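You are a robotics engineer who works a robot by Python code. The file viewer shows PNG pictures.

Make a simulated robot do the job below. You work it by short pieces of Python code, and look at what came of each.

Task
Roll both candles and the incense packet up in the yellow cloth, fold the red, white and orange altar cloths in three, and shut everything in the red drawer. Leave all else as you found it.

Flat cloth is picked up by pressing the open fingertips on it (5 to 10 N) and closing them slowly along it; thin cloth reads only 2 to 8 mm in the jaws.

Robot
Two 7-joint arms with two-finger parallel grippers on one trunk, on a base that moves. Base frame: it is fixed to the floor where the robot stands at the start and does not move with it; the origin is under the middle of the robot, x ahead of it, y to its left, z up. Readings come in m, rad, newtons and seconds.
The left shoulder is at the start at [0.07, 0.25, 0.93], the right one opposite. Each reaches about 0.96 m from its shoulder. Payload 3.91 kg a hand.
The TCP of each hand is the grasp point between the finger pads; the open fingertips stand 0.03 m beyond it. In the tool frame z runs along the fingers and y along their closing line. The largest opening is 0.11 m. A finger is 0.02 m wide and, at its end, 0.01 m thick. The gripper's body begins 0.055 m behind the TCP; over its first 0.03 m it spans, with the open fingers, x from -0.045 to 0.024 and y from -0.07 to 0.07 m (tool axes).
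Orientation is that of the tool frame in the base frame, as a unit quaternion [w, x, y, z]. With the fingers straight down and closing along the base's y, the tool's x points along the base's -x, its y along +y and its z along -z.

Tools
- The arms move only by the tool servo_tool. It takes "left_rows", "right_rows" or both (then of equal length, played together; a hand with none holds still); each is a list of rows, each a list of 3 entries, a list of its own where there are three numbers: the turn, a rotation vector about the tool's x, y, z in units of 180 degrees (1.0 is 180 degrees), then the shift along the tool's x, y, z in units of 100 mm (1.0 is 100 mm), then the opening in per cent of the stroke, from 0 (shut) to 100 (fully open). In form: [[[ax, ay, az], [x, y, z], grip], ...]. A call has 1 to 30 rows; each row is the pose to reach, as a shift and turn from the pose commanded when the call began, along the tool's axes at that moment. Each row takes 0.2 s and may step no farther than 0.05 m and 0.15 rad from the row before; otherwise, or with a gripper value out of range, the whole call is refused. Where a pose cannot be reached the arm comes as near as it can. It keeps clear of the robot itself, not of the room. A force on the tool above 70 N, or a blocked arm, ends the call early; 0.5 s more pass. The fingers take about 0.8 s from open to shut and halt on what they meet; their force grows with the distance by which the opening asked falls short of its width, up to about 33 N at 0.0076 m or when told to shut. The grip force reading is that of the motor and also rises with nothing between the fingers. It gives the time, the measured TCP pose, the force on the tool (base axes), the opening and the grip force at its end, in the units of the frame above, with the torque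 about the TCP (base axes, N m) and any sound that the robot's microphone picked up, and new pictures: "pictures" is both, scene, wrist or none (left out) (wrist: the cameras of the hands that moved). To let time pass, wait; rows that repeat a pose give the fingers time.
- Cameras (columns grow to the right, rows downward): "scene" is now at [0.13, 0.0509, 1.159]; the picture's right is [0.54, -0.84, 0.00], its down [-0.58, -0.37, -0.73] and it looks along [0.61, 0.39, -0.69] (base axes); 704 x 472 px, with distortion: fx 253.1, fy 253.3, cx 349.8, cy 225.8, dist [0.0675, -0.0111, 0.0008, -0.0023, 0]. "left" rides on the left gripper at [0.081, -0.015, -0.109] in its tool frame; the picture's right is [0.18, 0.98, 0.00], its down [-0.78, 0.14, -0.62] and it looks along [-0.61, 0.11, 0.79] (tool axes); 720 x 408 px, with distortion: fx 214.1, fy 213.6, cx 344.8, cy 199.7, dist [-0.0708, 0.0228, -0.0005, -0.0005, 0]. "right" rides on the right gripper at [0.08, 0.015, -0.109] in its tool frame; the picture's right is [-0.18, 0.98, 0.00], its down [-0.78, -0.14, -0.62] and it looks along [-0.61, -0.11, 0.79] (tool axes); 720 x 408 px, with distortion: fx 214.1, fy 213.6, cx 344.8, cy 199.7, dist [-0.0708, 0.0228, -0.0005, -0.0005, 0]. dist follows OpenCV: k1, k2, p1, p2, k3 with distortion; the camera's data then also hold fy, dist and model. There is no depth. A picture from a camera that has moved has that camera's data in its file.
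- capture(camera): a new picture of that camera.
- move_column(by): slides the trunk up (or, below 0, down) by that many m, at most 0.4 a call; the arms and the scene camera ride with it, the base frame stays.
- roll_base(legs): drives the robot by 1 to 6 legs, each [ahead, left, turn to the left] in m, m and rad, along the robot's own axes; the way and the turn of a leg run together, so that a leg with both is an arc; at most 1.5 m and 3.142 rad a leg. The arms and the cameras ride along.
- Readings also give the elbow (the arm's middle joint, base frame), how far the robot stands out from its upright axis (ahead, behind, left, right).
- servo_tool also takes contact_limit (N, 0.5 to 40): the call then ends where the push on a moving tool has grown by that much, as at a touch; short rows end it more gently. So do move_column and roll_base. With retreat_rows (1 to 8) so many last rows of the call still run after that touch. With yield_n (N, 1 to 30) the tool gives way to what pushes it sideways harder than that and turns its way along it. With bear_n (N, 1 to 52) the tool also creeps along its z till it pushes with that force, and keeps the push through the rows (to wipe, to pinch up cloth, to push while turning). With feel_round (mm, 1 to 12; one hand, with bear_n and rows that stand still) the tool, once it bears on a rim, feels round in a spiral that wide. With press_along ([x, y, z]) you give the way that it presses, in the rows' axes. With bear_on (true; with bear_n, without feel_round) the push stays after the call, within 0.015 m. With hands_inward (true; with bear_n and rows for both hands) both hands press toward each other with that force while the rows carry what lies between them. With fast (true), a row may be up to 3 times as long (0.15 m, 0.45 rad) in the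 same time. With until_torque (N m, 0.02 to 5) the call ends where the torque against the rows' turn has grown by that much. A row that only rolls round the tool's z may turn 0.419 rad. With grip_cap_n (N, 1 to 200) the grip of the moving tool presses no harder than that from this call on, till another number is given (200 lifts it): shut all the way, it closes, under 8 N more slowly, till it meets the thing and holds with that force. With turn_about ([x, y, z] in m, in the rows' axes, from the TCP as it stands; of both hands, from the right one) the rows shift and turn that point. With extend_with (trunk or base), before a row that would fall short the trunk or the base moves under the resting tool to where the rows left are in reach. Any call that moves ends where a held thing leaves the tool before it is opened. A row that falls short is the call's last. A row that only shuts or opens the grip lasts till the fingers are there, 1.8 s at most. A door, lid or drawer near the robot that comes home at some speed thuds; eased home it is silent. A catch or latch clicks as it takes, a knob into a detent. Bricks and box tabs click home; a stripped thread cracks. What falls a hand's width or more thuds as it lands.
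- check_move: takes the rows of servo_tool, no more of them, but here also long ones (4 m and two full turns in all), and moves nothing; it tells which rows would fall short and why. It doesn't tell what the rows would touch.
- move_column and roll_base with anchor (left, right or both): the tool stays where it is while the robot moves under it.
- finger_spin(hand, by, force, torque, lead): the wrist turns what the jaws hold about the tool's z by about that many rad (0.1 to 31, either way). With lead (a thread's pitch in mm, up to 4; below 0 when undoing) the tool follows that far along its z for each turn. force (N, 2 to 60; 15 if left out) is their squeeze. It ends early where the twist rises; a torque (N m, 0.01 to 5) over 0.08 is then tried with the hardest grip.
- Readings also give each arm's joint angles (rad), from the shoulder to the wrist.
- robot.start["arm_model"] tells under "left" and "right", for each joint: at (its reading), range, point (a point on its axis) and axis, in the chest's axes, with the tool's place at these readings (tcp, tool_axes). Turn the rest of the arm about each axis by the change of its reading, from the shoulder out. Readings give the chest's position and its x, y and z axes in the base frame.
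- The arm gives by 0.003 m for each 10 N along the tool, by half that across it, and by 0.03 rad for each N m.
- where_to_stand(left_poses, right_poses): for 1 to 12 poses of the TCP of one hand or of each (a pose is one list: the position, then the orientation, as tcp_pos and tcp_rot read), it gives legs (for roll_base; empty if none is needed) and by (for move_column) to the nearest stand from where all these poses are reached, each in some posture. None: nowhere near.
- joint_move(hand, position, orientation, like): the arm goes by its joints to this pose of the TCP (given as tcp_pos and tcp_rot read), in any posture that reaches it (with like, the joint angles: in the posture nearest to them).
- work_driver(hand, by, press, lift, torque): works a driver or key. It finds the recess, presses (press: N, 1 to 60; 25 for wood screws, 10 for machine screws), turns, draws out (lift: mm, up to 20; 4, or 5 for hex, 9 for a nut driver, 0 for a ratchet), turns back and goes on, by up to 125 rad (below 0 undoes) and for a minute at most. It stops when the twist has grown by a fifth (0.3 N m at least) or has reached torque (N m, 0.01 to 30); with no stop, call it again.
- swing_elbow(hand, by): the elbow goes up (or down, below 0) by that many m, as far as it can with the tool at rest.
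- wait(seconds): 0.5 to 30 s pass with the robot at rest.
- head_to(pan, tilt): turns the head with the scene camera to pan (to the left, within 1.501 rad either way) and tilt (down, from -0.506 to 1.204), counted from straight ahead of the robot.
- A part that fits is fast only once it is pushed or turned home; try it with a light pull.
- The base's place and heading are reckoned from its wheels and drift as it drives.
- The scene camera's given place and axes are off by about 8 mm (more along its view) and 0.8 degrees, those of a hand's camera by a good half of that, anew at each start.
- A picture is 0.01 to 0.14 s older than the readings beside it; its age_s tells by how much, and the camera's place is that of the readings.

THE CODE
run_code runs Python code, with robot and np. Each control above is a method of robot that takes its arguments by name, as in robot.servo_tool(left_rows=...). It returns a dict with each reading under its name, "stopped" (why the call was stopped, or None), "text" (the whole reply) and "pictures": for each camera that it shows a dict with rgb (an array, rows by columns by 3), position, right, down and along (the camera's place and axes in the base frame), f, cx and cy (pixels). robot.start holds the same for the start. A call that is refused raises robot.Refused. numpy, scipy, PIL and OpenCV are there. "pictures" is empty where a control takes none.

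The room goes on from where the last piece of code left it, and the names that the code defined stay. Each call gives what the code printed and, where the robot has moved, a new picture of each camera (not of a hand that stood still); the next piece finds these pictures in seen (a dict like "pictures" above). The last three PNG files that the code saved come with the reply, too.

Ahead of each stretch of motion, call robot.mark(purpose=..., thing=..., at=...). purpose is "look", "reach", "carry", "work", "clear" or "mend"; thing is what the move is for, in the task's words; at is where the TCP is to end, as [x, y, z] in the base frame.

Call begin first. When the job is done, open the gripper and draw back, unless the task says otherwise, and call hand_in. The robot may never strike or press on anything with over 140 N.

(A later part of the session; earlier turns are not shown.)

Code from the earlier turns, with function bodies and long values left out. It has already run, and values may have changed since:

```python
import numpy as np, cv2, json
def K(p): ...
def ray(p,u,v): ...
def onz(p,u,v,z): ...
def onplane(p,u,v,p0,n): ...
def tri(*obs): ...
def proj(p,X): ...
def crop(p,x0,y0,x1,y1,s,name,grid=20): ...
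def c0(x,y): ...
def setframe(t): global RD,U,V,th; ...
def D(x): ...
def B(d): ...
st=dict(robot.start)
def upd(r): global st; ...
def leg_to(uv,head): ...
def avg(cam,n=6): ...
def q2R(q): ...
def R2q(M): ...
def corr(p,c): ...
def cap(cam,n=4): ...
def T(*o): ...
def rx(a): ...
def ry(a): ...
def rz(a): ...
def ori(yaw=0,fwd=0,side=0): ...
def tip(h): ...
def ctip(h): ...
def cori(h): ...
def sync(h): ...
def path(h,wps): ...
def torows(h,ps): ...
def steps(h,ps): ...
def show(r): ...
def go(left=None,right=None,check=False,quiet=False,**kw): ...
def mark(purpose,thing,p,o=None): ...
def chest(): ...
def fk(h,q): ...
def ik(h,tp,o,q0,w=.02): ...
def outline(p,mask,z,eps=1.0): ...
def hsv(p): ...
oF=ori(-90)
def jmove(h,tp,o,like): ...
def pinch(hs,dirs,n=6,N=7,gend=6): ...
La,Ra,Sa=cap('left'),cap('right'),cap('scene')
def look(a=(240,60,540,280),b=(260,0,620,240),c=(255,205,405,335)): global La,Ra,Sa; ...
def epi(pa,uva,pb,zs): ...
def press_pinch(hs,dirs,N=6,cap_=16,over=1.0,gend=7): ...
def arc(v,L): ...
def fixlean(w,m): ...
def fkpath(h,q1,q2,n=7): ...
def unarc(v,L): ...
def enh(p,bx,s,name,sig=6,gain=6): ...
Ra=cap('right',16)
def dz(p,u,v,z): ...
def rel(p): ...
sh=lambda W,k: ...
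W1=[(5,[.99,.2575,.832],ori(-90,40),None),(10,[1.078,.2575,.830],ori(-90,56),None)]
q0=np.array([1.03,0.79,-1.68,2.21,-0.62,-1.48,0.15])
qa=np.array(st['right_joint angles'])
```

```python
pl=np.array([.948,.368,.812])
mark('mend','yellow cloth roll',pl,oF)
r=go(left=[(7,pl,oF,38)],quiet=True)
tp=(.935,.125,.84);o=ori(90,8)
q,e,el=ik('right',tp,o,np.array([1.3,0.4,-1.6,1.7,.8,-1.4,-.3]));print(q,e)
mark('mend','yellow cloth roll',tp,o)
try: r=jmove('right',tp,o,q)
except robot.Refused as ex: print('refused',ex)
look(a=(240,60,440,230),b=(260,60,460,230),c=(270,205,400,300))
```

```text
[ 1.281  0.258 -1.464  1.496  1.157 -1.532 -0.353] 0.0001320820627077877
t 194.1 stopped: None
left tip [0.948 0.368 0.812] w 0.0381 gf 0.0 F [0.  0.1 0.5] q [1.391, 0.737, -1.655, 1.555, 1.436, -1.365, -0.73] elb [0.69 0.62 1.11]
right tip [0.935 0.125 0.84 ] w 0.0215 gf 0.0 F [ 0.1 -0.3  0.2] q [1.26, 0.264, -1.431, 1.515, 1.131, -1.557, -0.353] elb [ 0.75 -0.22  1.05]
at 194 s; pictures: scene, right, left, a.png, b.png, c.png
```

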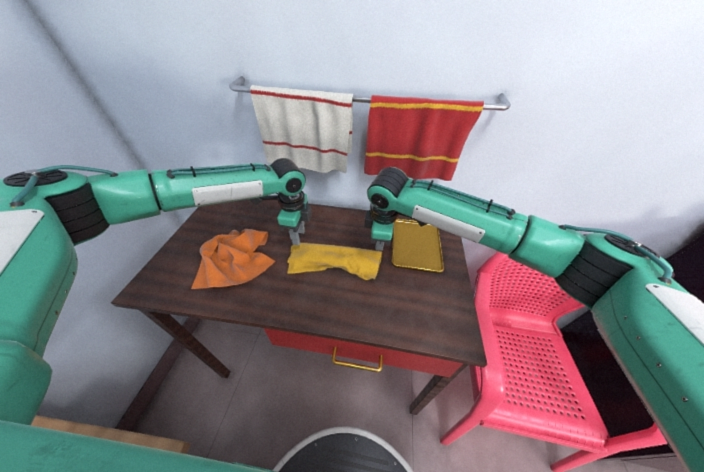

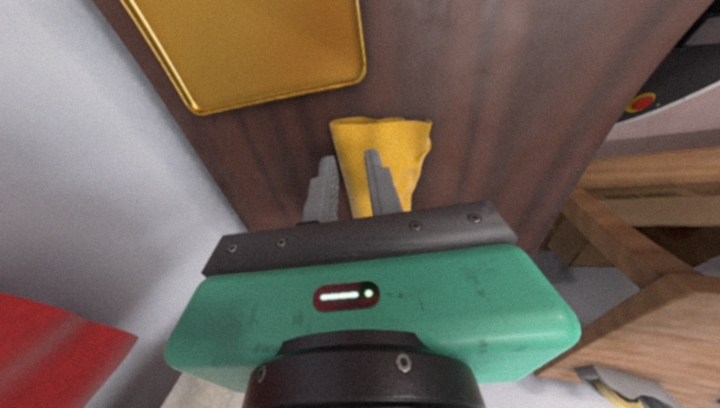

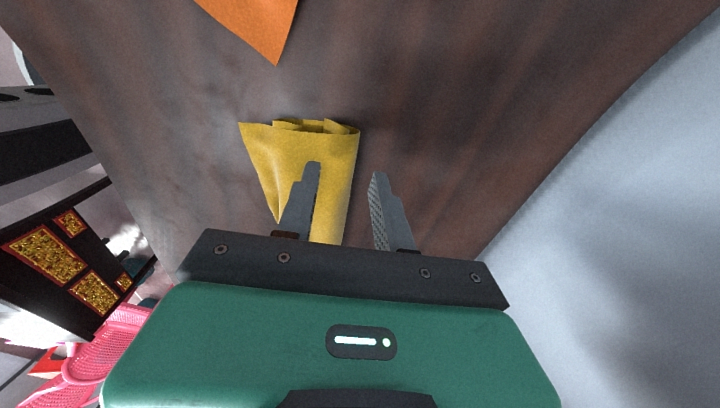

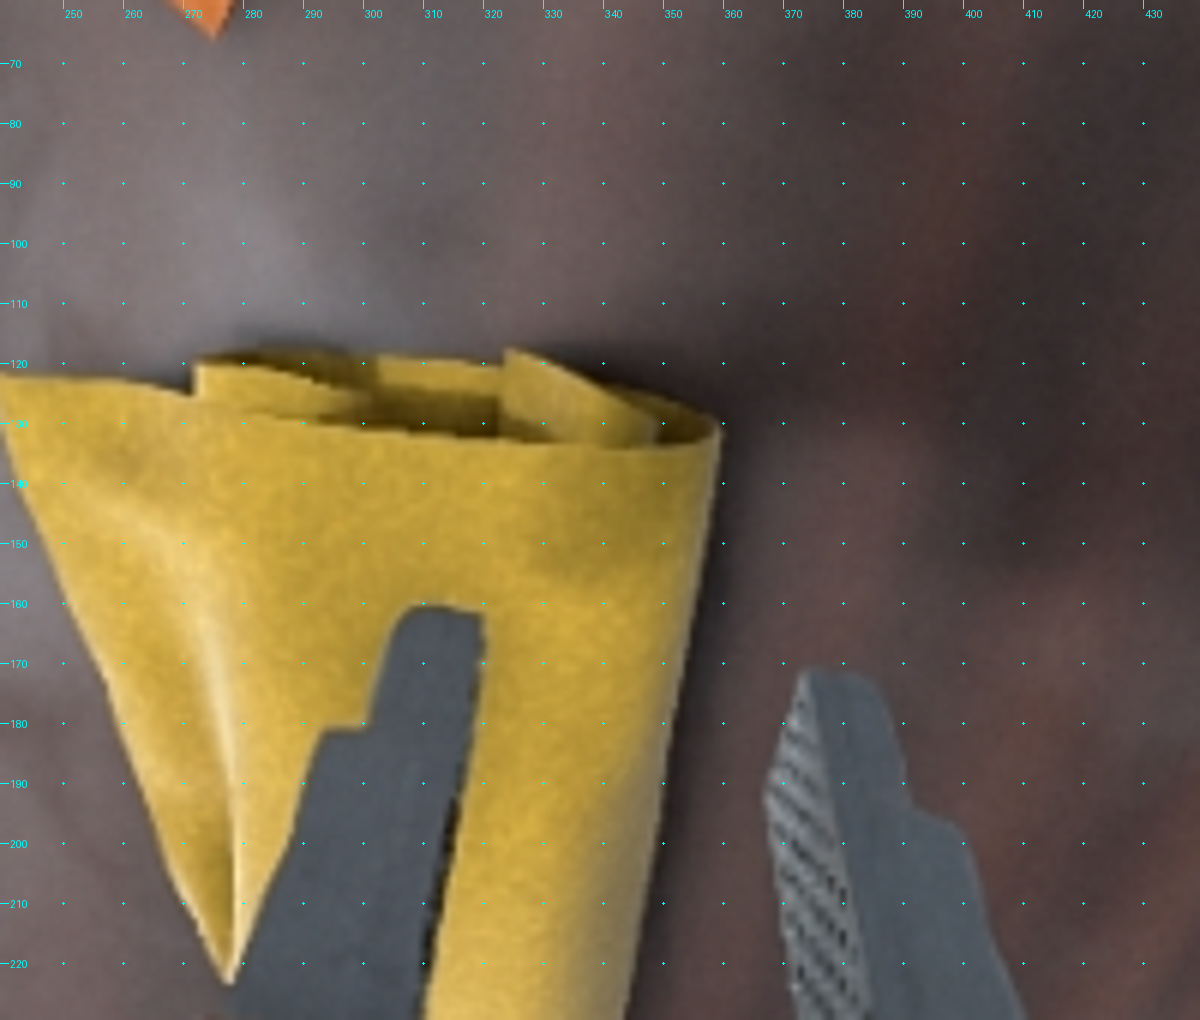

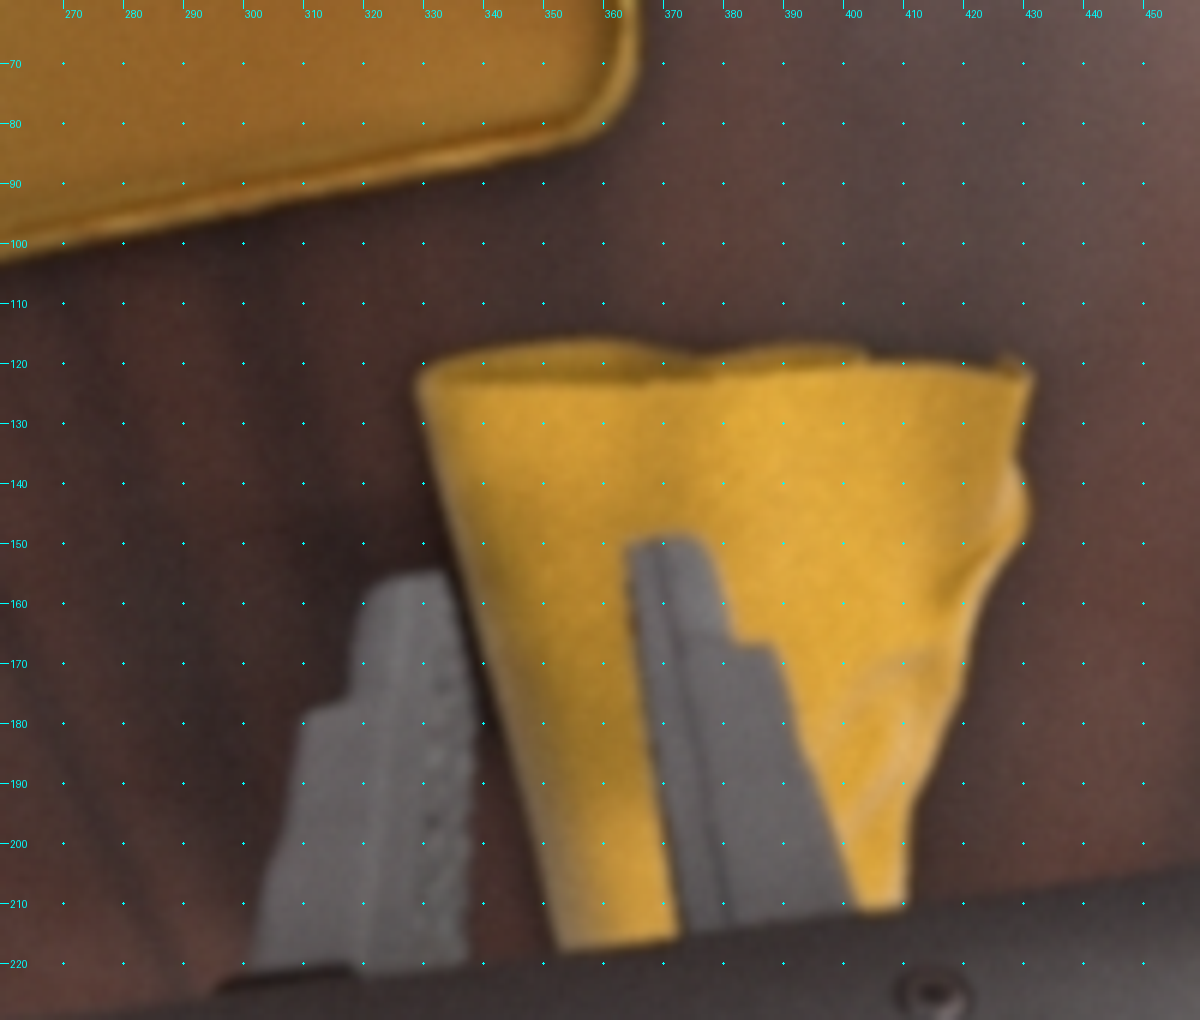

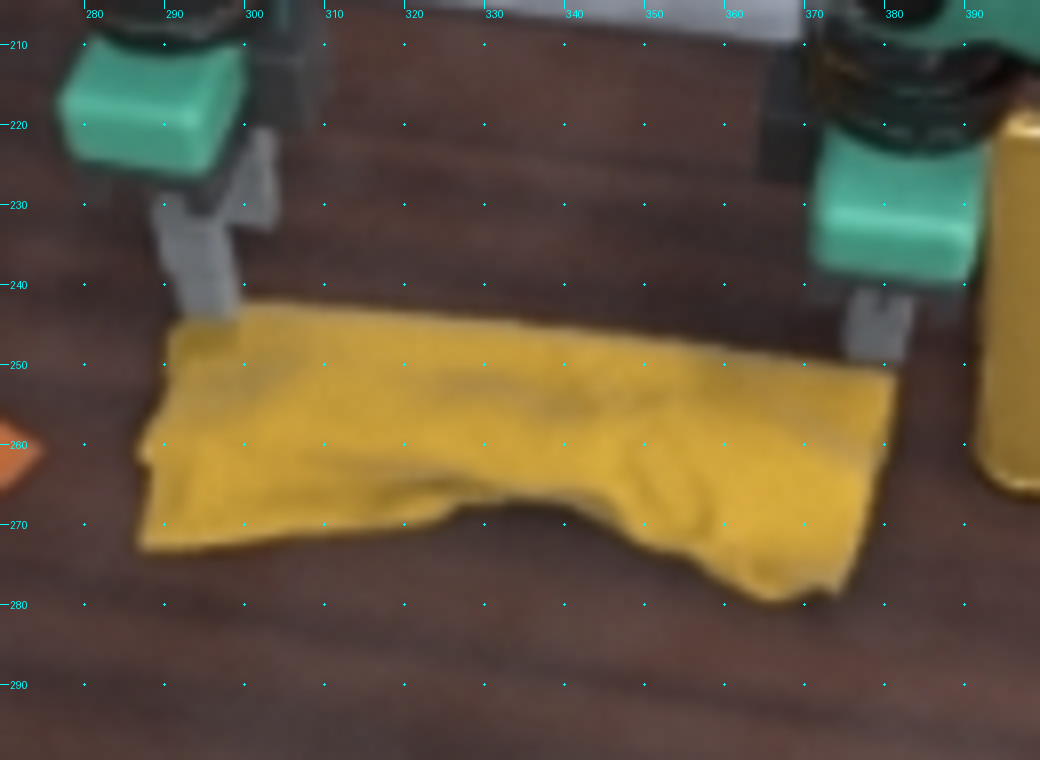

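```python
print('L far',[dz(La,*a,.772) for a in [(359.5,131),(356,160),(352,185),(344,228)]])
print('L cuff',[dz(La,*a,.772) for a in [(323,118),(348,131)]],'near',dz(La,272,120,.768),'outer edge',dz(La,320,133,.78))
print('R far',[dz(Ra,*a,.772) for a in [(329,123),(335,150),(343,185),(352,217)]])
print('R edge',dz(Ra,358,116,.762),dz(Ra,358,123,.778),'near',dz(Ra,404,118,.765),'tail',dz(Ra,432,121,.763))
enh(Sa,(280,230,390,290),9,'c.png',sig=5,gain=9)
```

```text
L far [array([0.959, 0.39 , 0.772]), array([0.961, 0.363, 0.772]), array([0.963, 0.336, 0.772]), array([0.966, 0.275, 0.772])]
L cuff [array([0.927, 0.396, 0.772]), array([0.949, 0.389, 0.772])] near [0.884 0.386 0.768] outer edge [0.926 0.386 0.78 ]
R far [array([0.963, 0.117, 0.772]), array([0.963, 0.148, 0.772]), array([0.963, 0.196, 0.772]), array([0.961, 0.252, 0.772])]
R edge [0.933 0.118 0.762] [0.932 0.119 0.778] near [0.887 0.125 0.765] tail [0.86  0.132 0.763]
at 194 s; pictures: c.png
```

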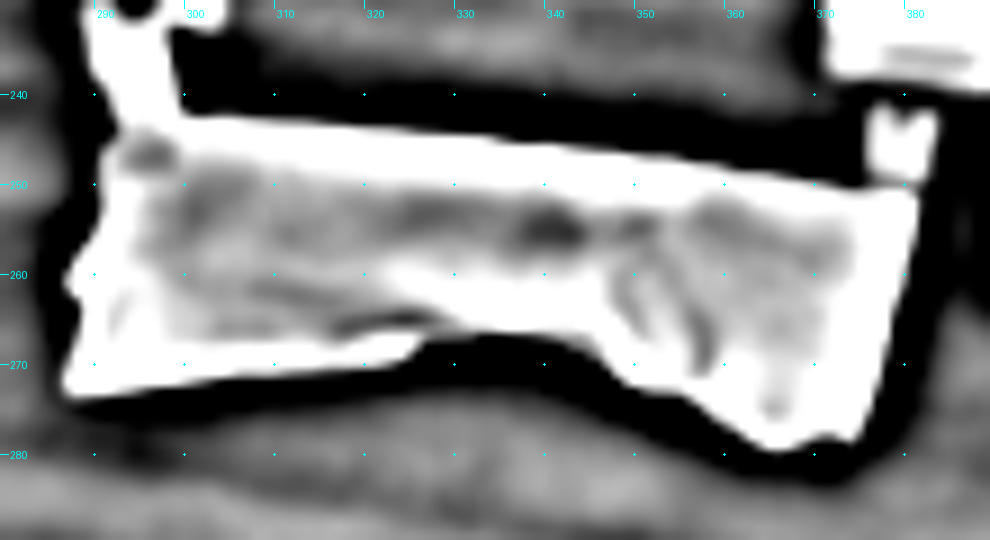

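```python
oL=ori(-90);oR=ori(90)
pl=np.array([.9485,.368,.769]);pr=np.array([.950,.143,.767])
mark('reach','yellow cloth roll',pl,oL)
r=go(left=[(4,[.9485,.368,.795],oL,42),(8,pl,None,None)],right=[(4,[.950,.143,.797],oR,42),(8,pr,None,None)])
look(a=(240,60,440,230),b=(260,60,460,230),c=None)
```

```text
t 196.8 stopped: None
left tip [0.948 0.369 0.769] w 0.0411 gf 0.1 F [-0.1  0.1  0.4] q [1.326, 0.716, -1.665, 1.508, 1.396, -1.309, -0.742] elb [0.69 0.62 1.09]
right tip [0.95  0.143 0.767] w 0.0414 gf 0.1 F [-0.3 -0.3  0. ] q [1.18, 0.152, -1.438, 1.232, 1.182, -1.504, -0.508] elb [ 0.75 -0.17  1.02]
  > left joints allow a turn about the tool's z of: [2.269, -3.84]
  > right joints allow a turn about the tool's z of: [4.014, -2.443]
at 197 s; pictures: scene, right, left, a.png, b.png
```

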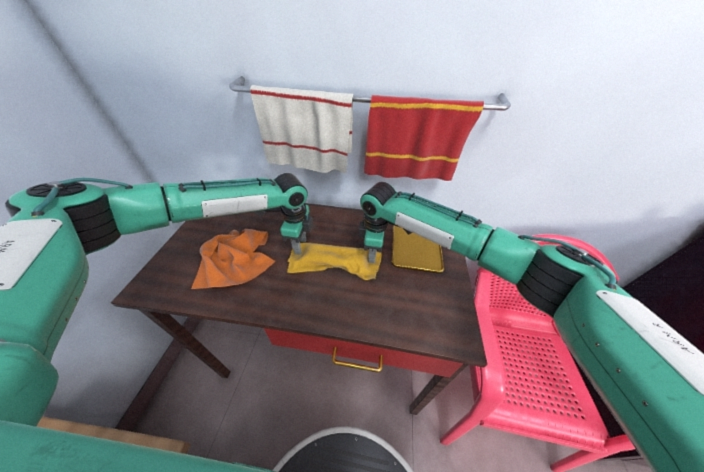

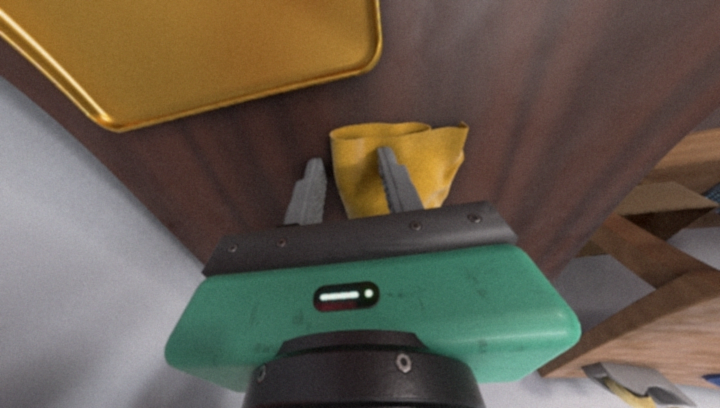

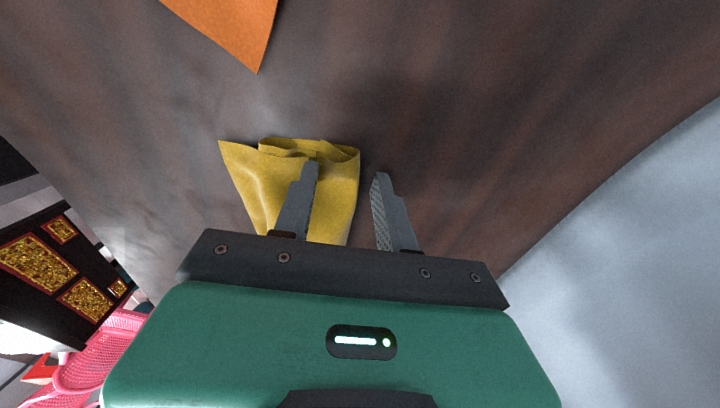

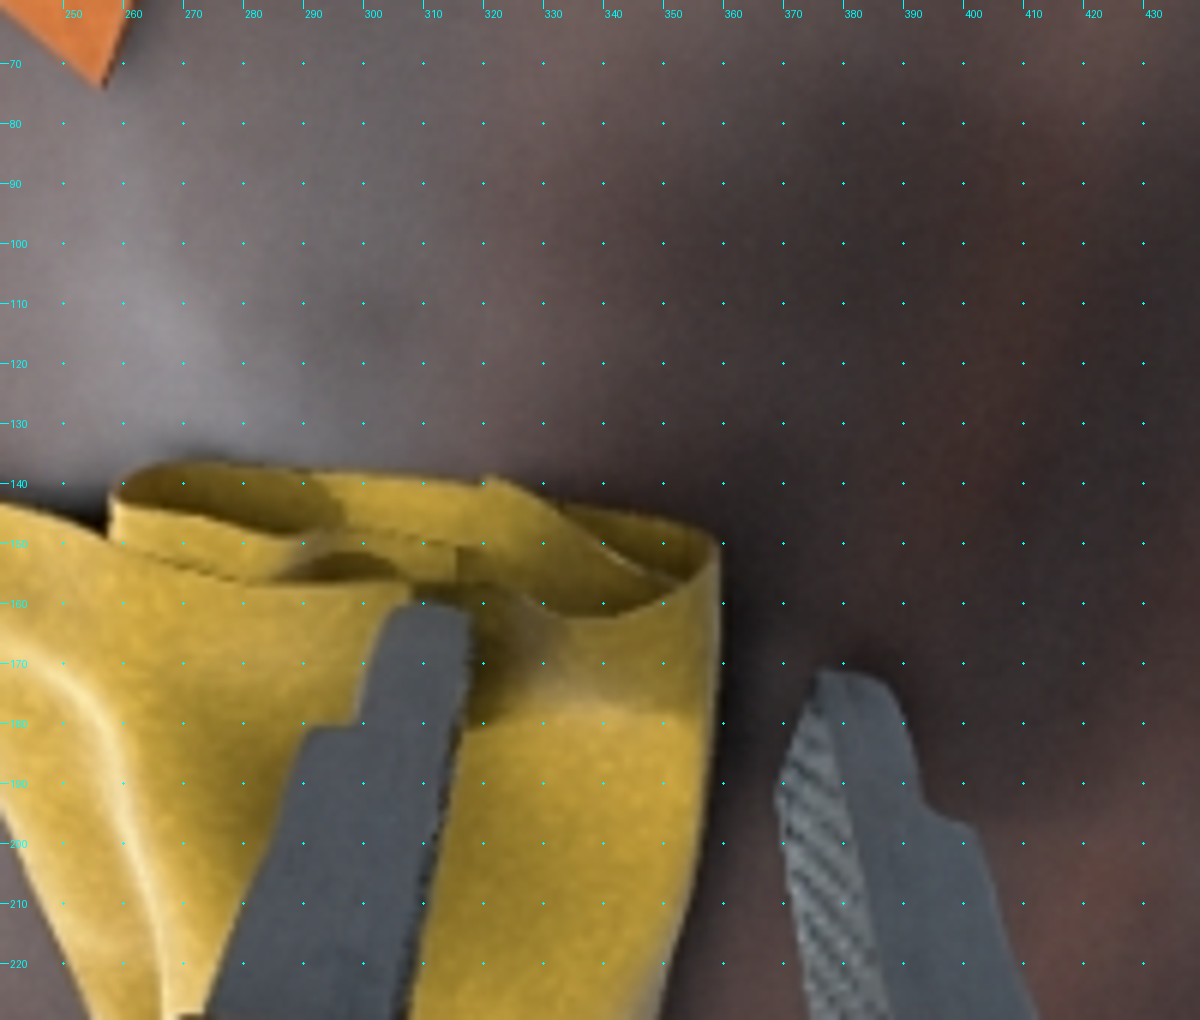

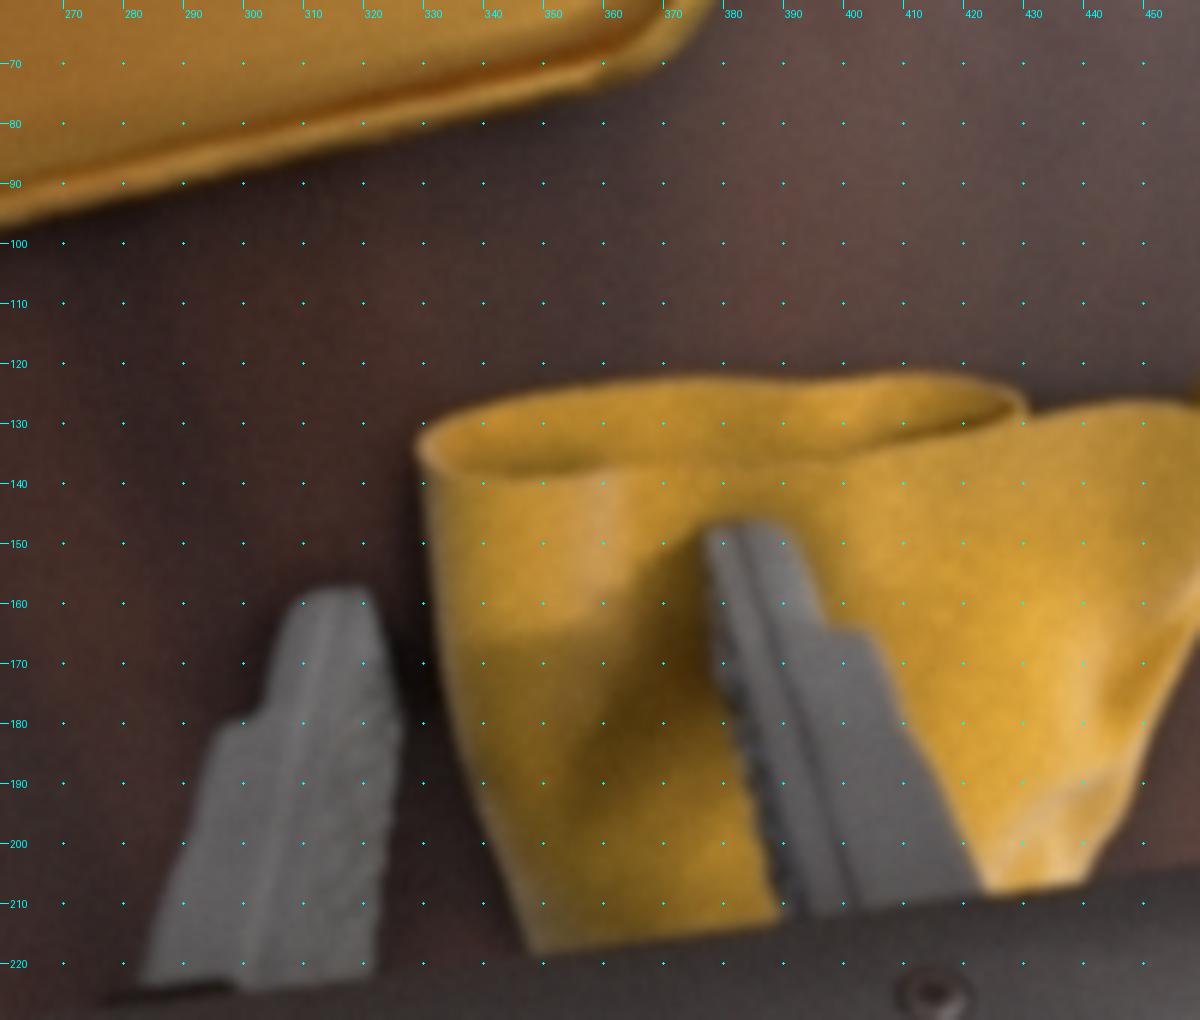

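```python
dn=np.array([-1,0,0.])
r=press_pinch(['left','right'],[dn,dn],N=5,cap_=26,over=.25)
look(a=(240,60,440,230),b=(260,60,460,230),c=(270,205,400,300))
```

```text
t 204.1 stopped: None
left tip [0.944 0.368 0.766] w 0.0026 gf 32.9 F [-0.  -1.   5.1] q [1.316, 0.721, -1.662, 1.515, 1.391, -1.302, -0.738] elb [0.69 0.62 1.09]
right tip [0.945 0.143 0.766] w 0.0026 gf 32.9 F [-0.9 -0.2  6.3] q [1.175, 0.154, -1.436, 1.246, 1.173, -1.508, -0.501] elb [ 0.75 -0.17  1.02]
  > left joints allow a turn about the tool's z of: [2.269, -3.84]
  > right joints allow a turn about the tool's z of: [4.014, -2.443]
at 204 s; pictures: scene, right, left, a.png, b.png, c.png
```

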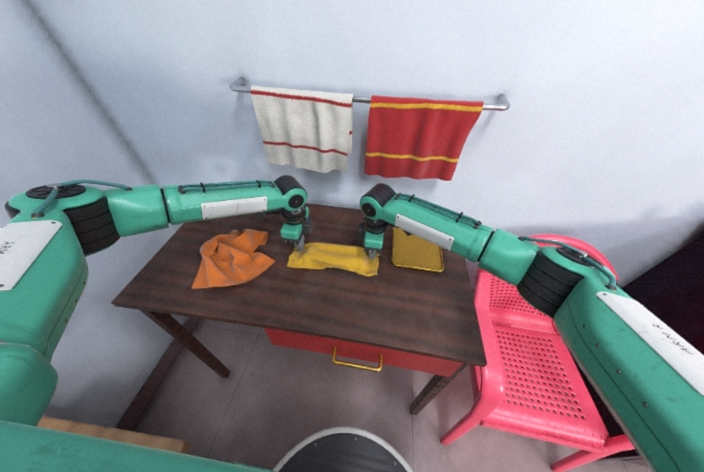

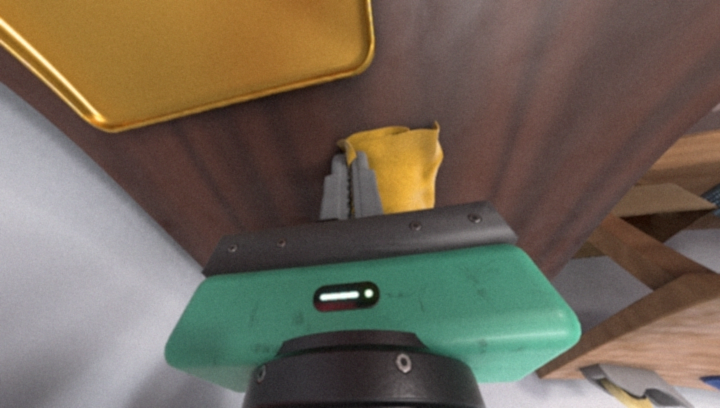

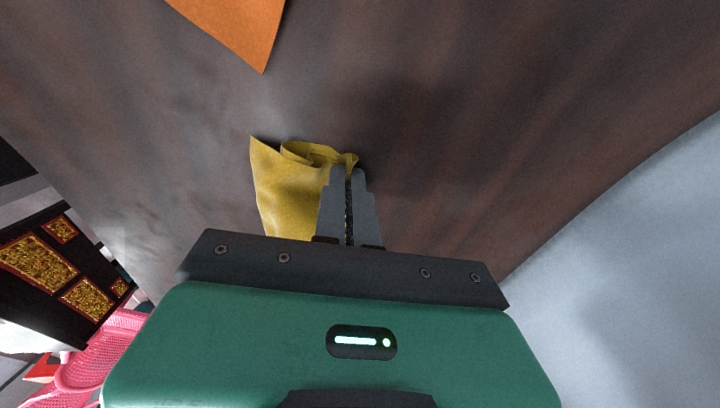

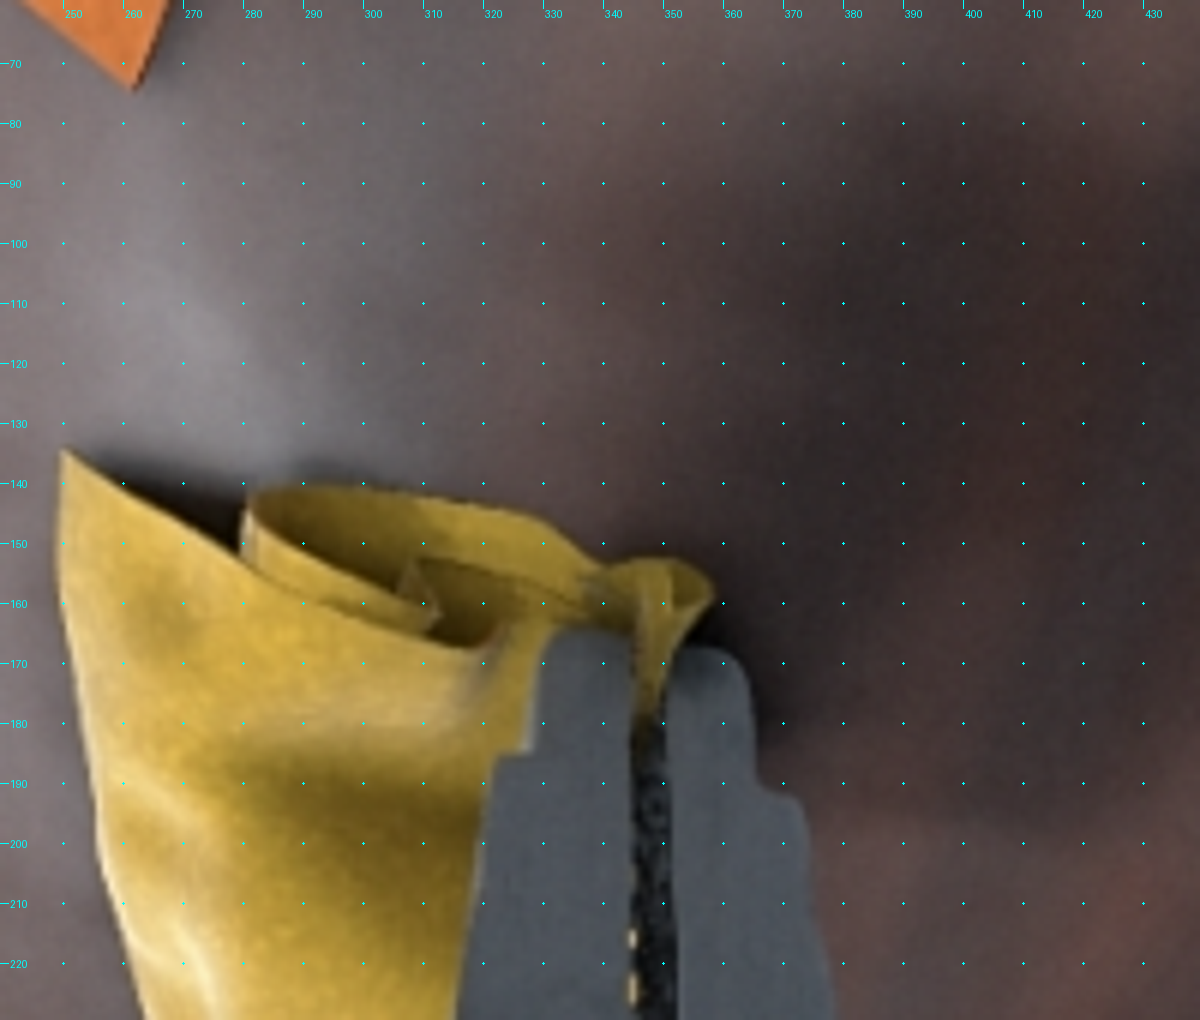

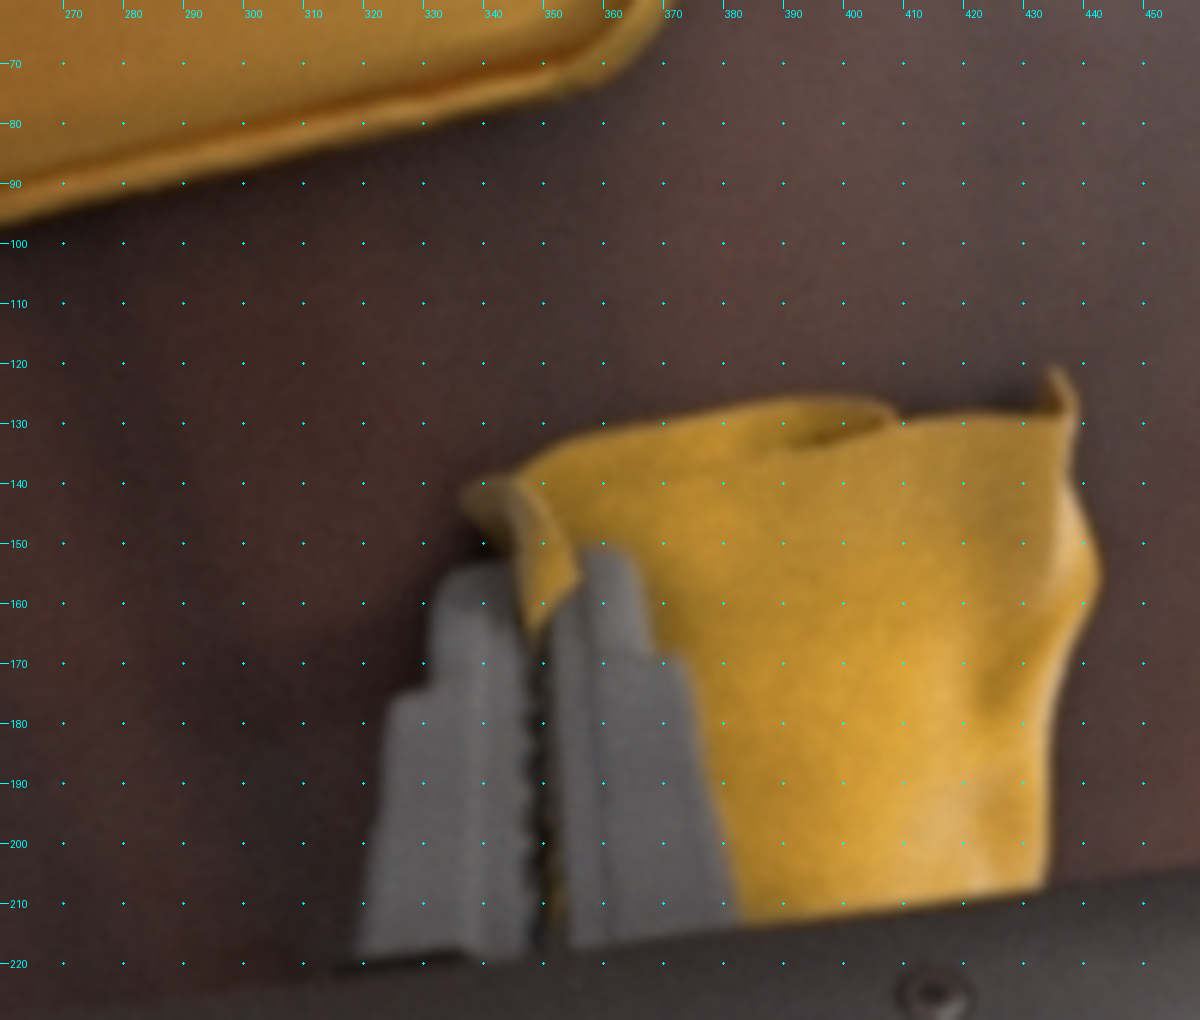

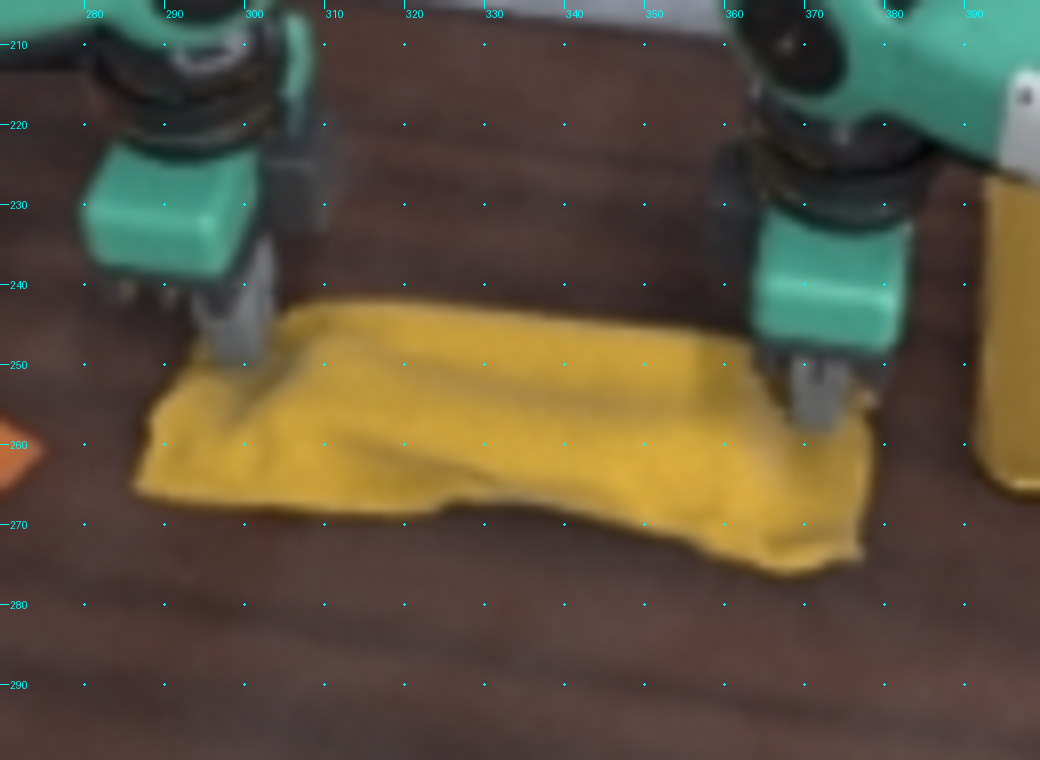

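```python
mark('carry','yellow cloth roll',[1.03,.365,.772],oL)
r=go(left=[(3,[.943,.367,.785],None,0),(7,[.955,.365,.822],ori(-90,10),0)],right=[(3,[.944,.144,.785],None,0),(7,[.956,.146,.821],ori(90,10),0)])
look(a=(240,60,440,230),b=(260,60,460,230),c=(270,205,400,300))
```

```text
t 206.0 stopped: None
left tip [0.955 0.365 0.819] w 0.0026 gf 33.3 F [ 0.2 -0.4  0. ] q [1.374, 0.787, -1.634, 1.677, 1.255, -1.283, -0.62] elb [0.67 0.64 1.11]
right tip [0.957 0.147 0.818] w 0.0026 gf 33.1 F [-0.4  0.  -0.2] q [1.232, 0.194, -1.433, 1.4, 1.07, -1.515, -0.391] elb [ 0.76 -0.19  1.04]
  > left joints allow a turn about the tool's z of: [2.443, -3.665]
  > right joints allow a turn about the tool's z of: [4.014, -2.618]
at 206 s; pictures: scene, right, left, a.png, b.png, c.png
```

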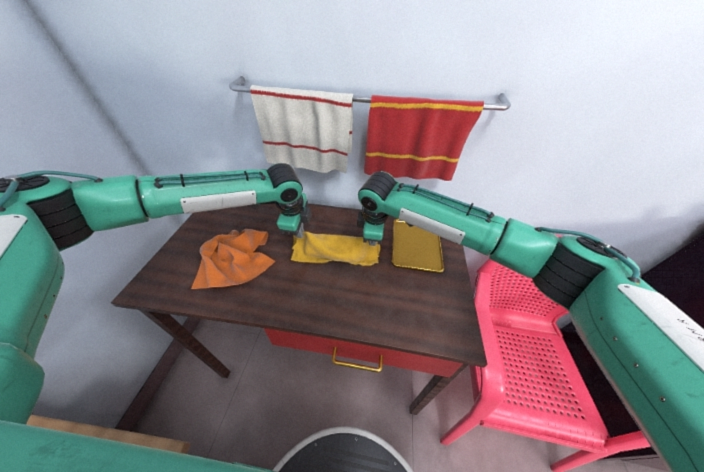

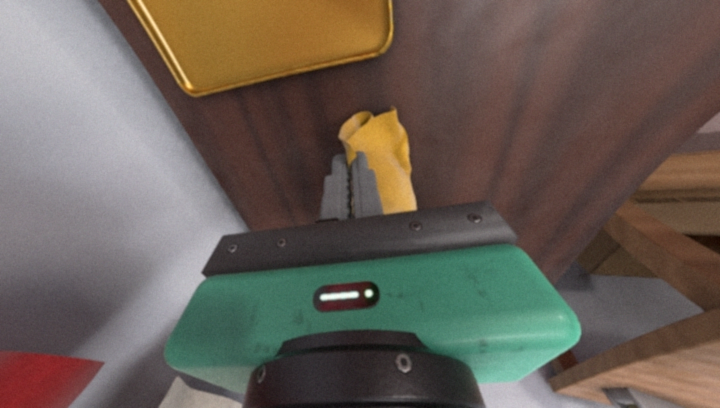

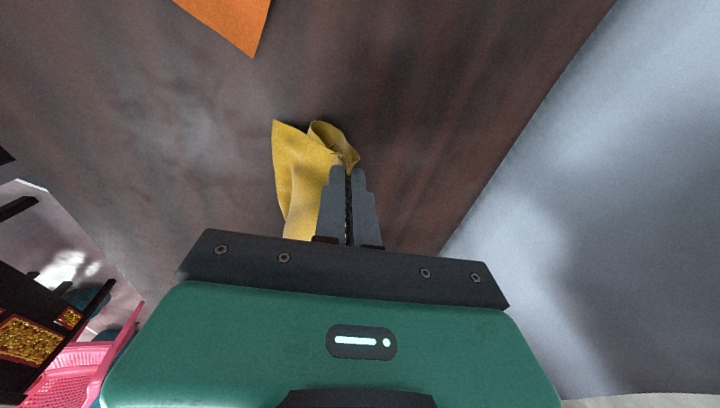

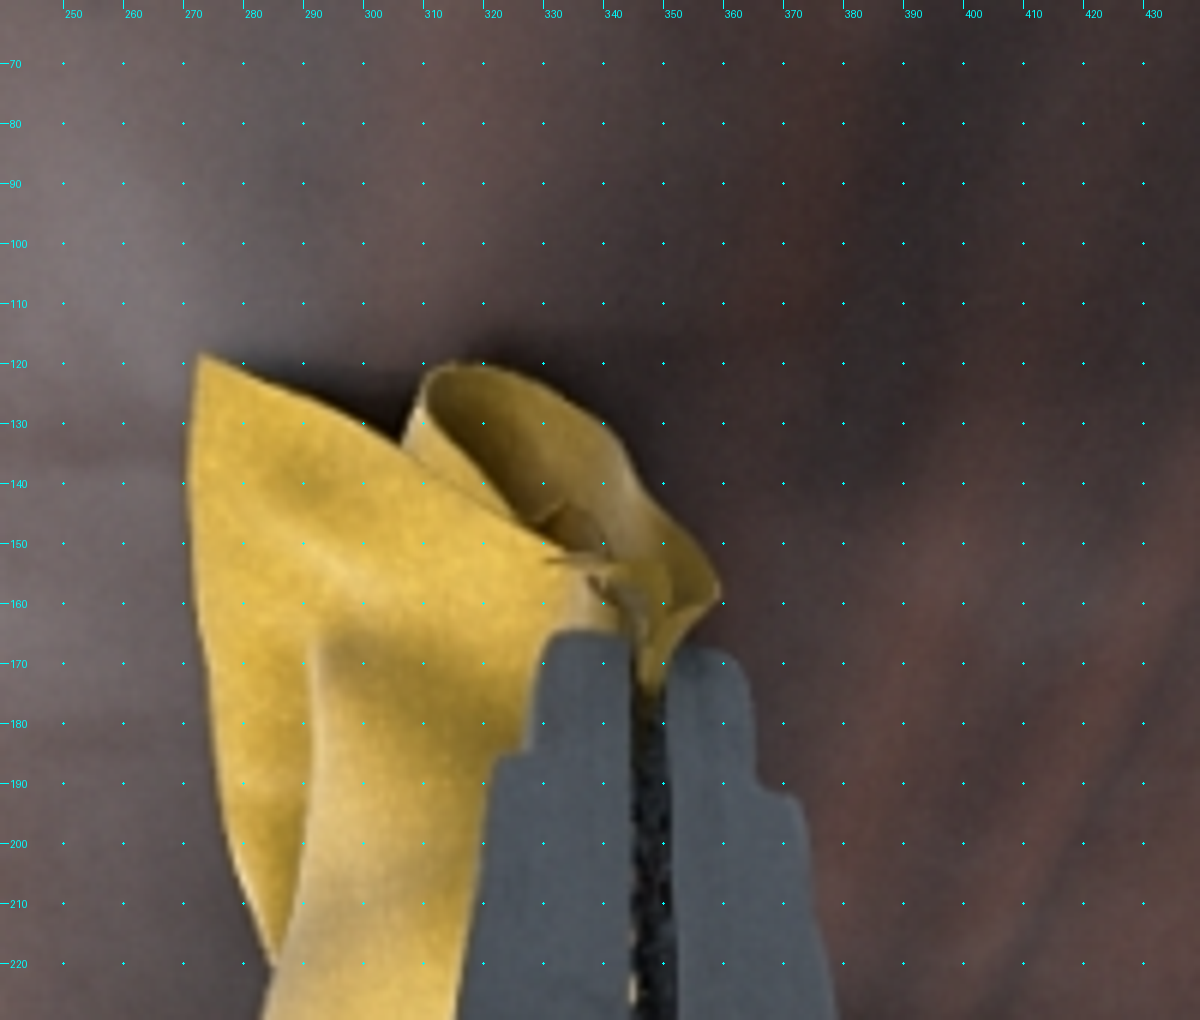

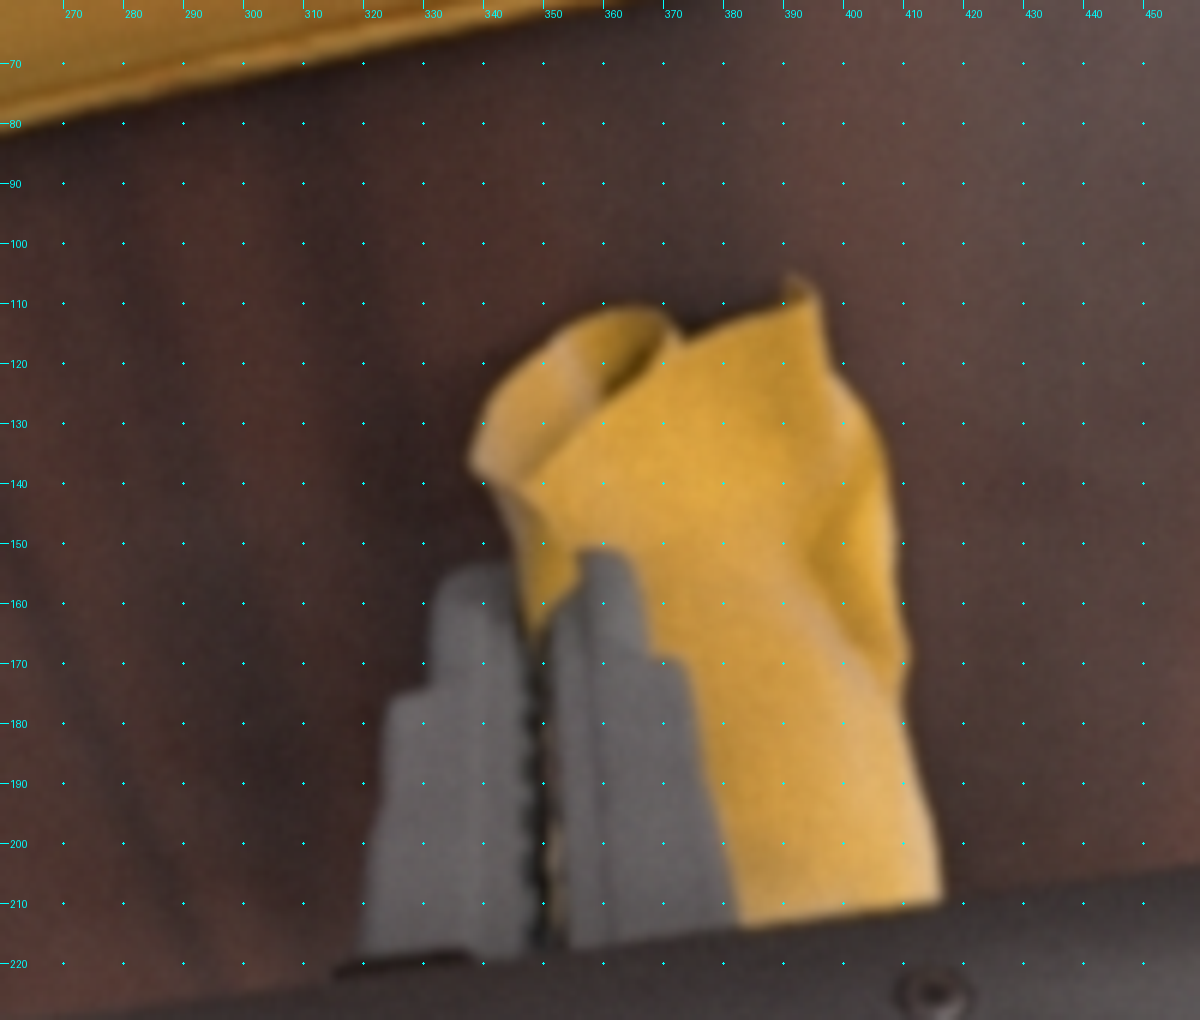

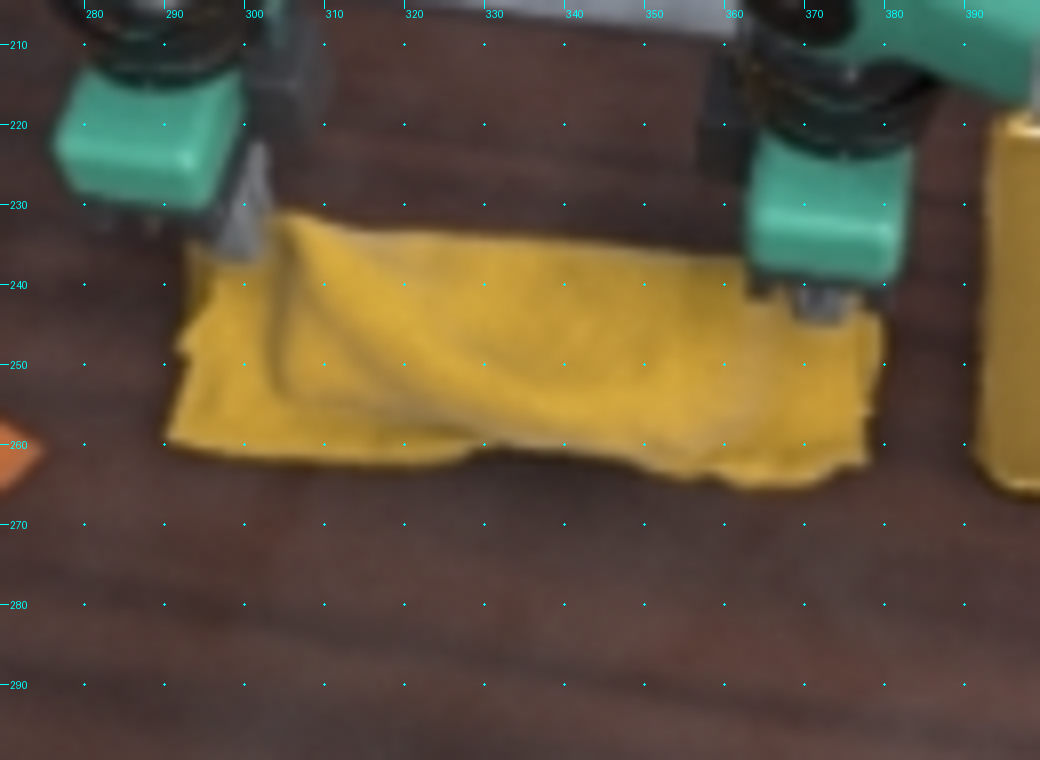

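```python
WL=[(3,[.965,.3645,.848],ori(-90,17),0),(9,[1.035,.3645,.866],ori(-90,32),0)]
WR=[(3,[.966,.1465,.847],ori(90,17),0),(9,[1.036,.1465,.865],ori(90,32),0)]
r=go(left=WL,right=WR)
look(a=(240,60,440,230),b=(260,60,460,230),c=(270,185,400,280))
```

```text
t 208.2 stopped: None
left tip [1.034 0.364 0.863] w 0.0026 gf 32.9 F [ 0.1 -0.8  0.1] q [1.389, 0.792, -1.621, 1.691, 0.915, -1.098, -0.489] elb [0.67 0.64 1.12]
right tip [1.036 0.146 0.862] w 0.0026 gf 32.9 F [-0.3 -0.1 -0.4] q [1.297, 0.202, -1.492, 1.412, 0.773, -1.354, -0.309] elb [ 0.76 -0.19  1.06]
  > left joints allow a turn about the tool's z of: [2.793, -4.712]
  > right joints allow a turn about the tool's z of: [4.014, -2.967]
at 209 s; pictures: scene, right, left, a.png, b.png, c.png
```

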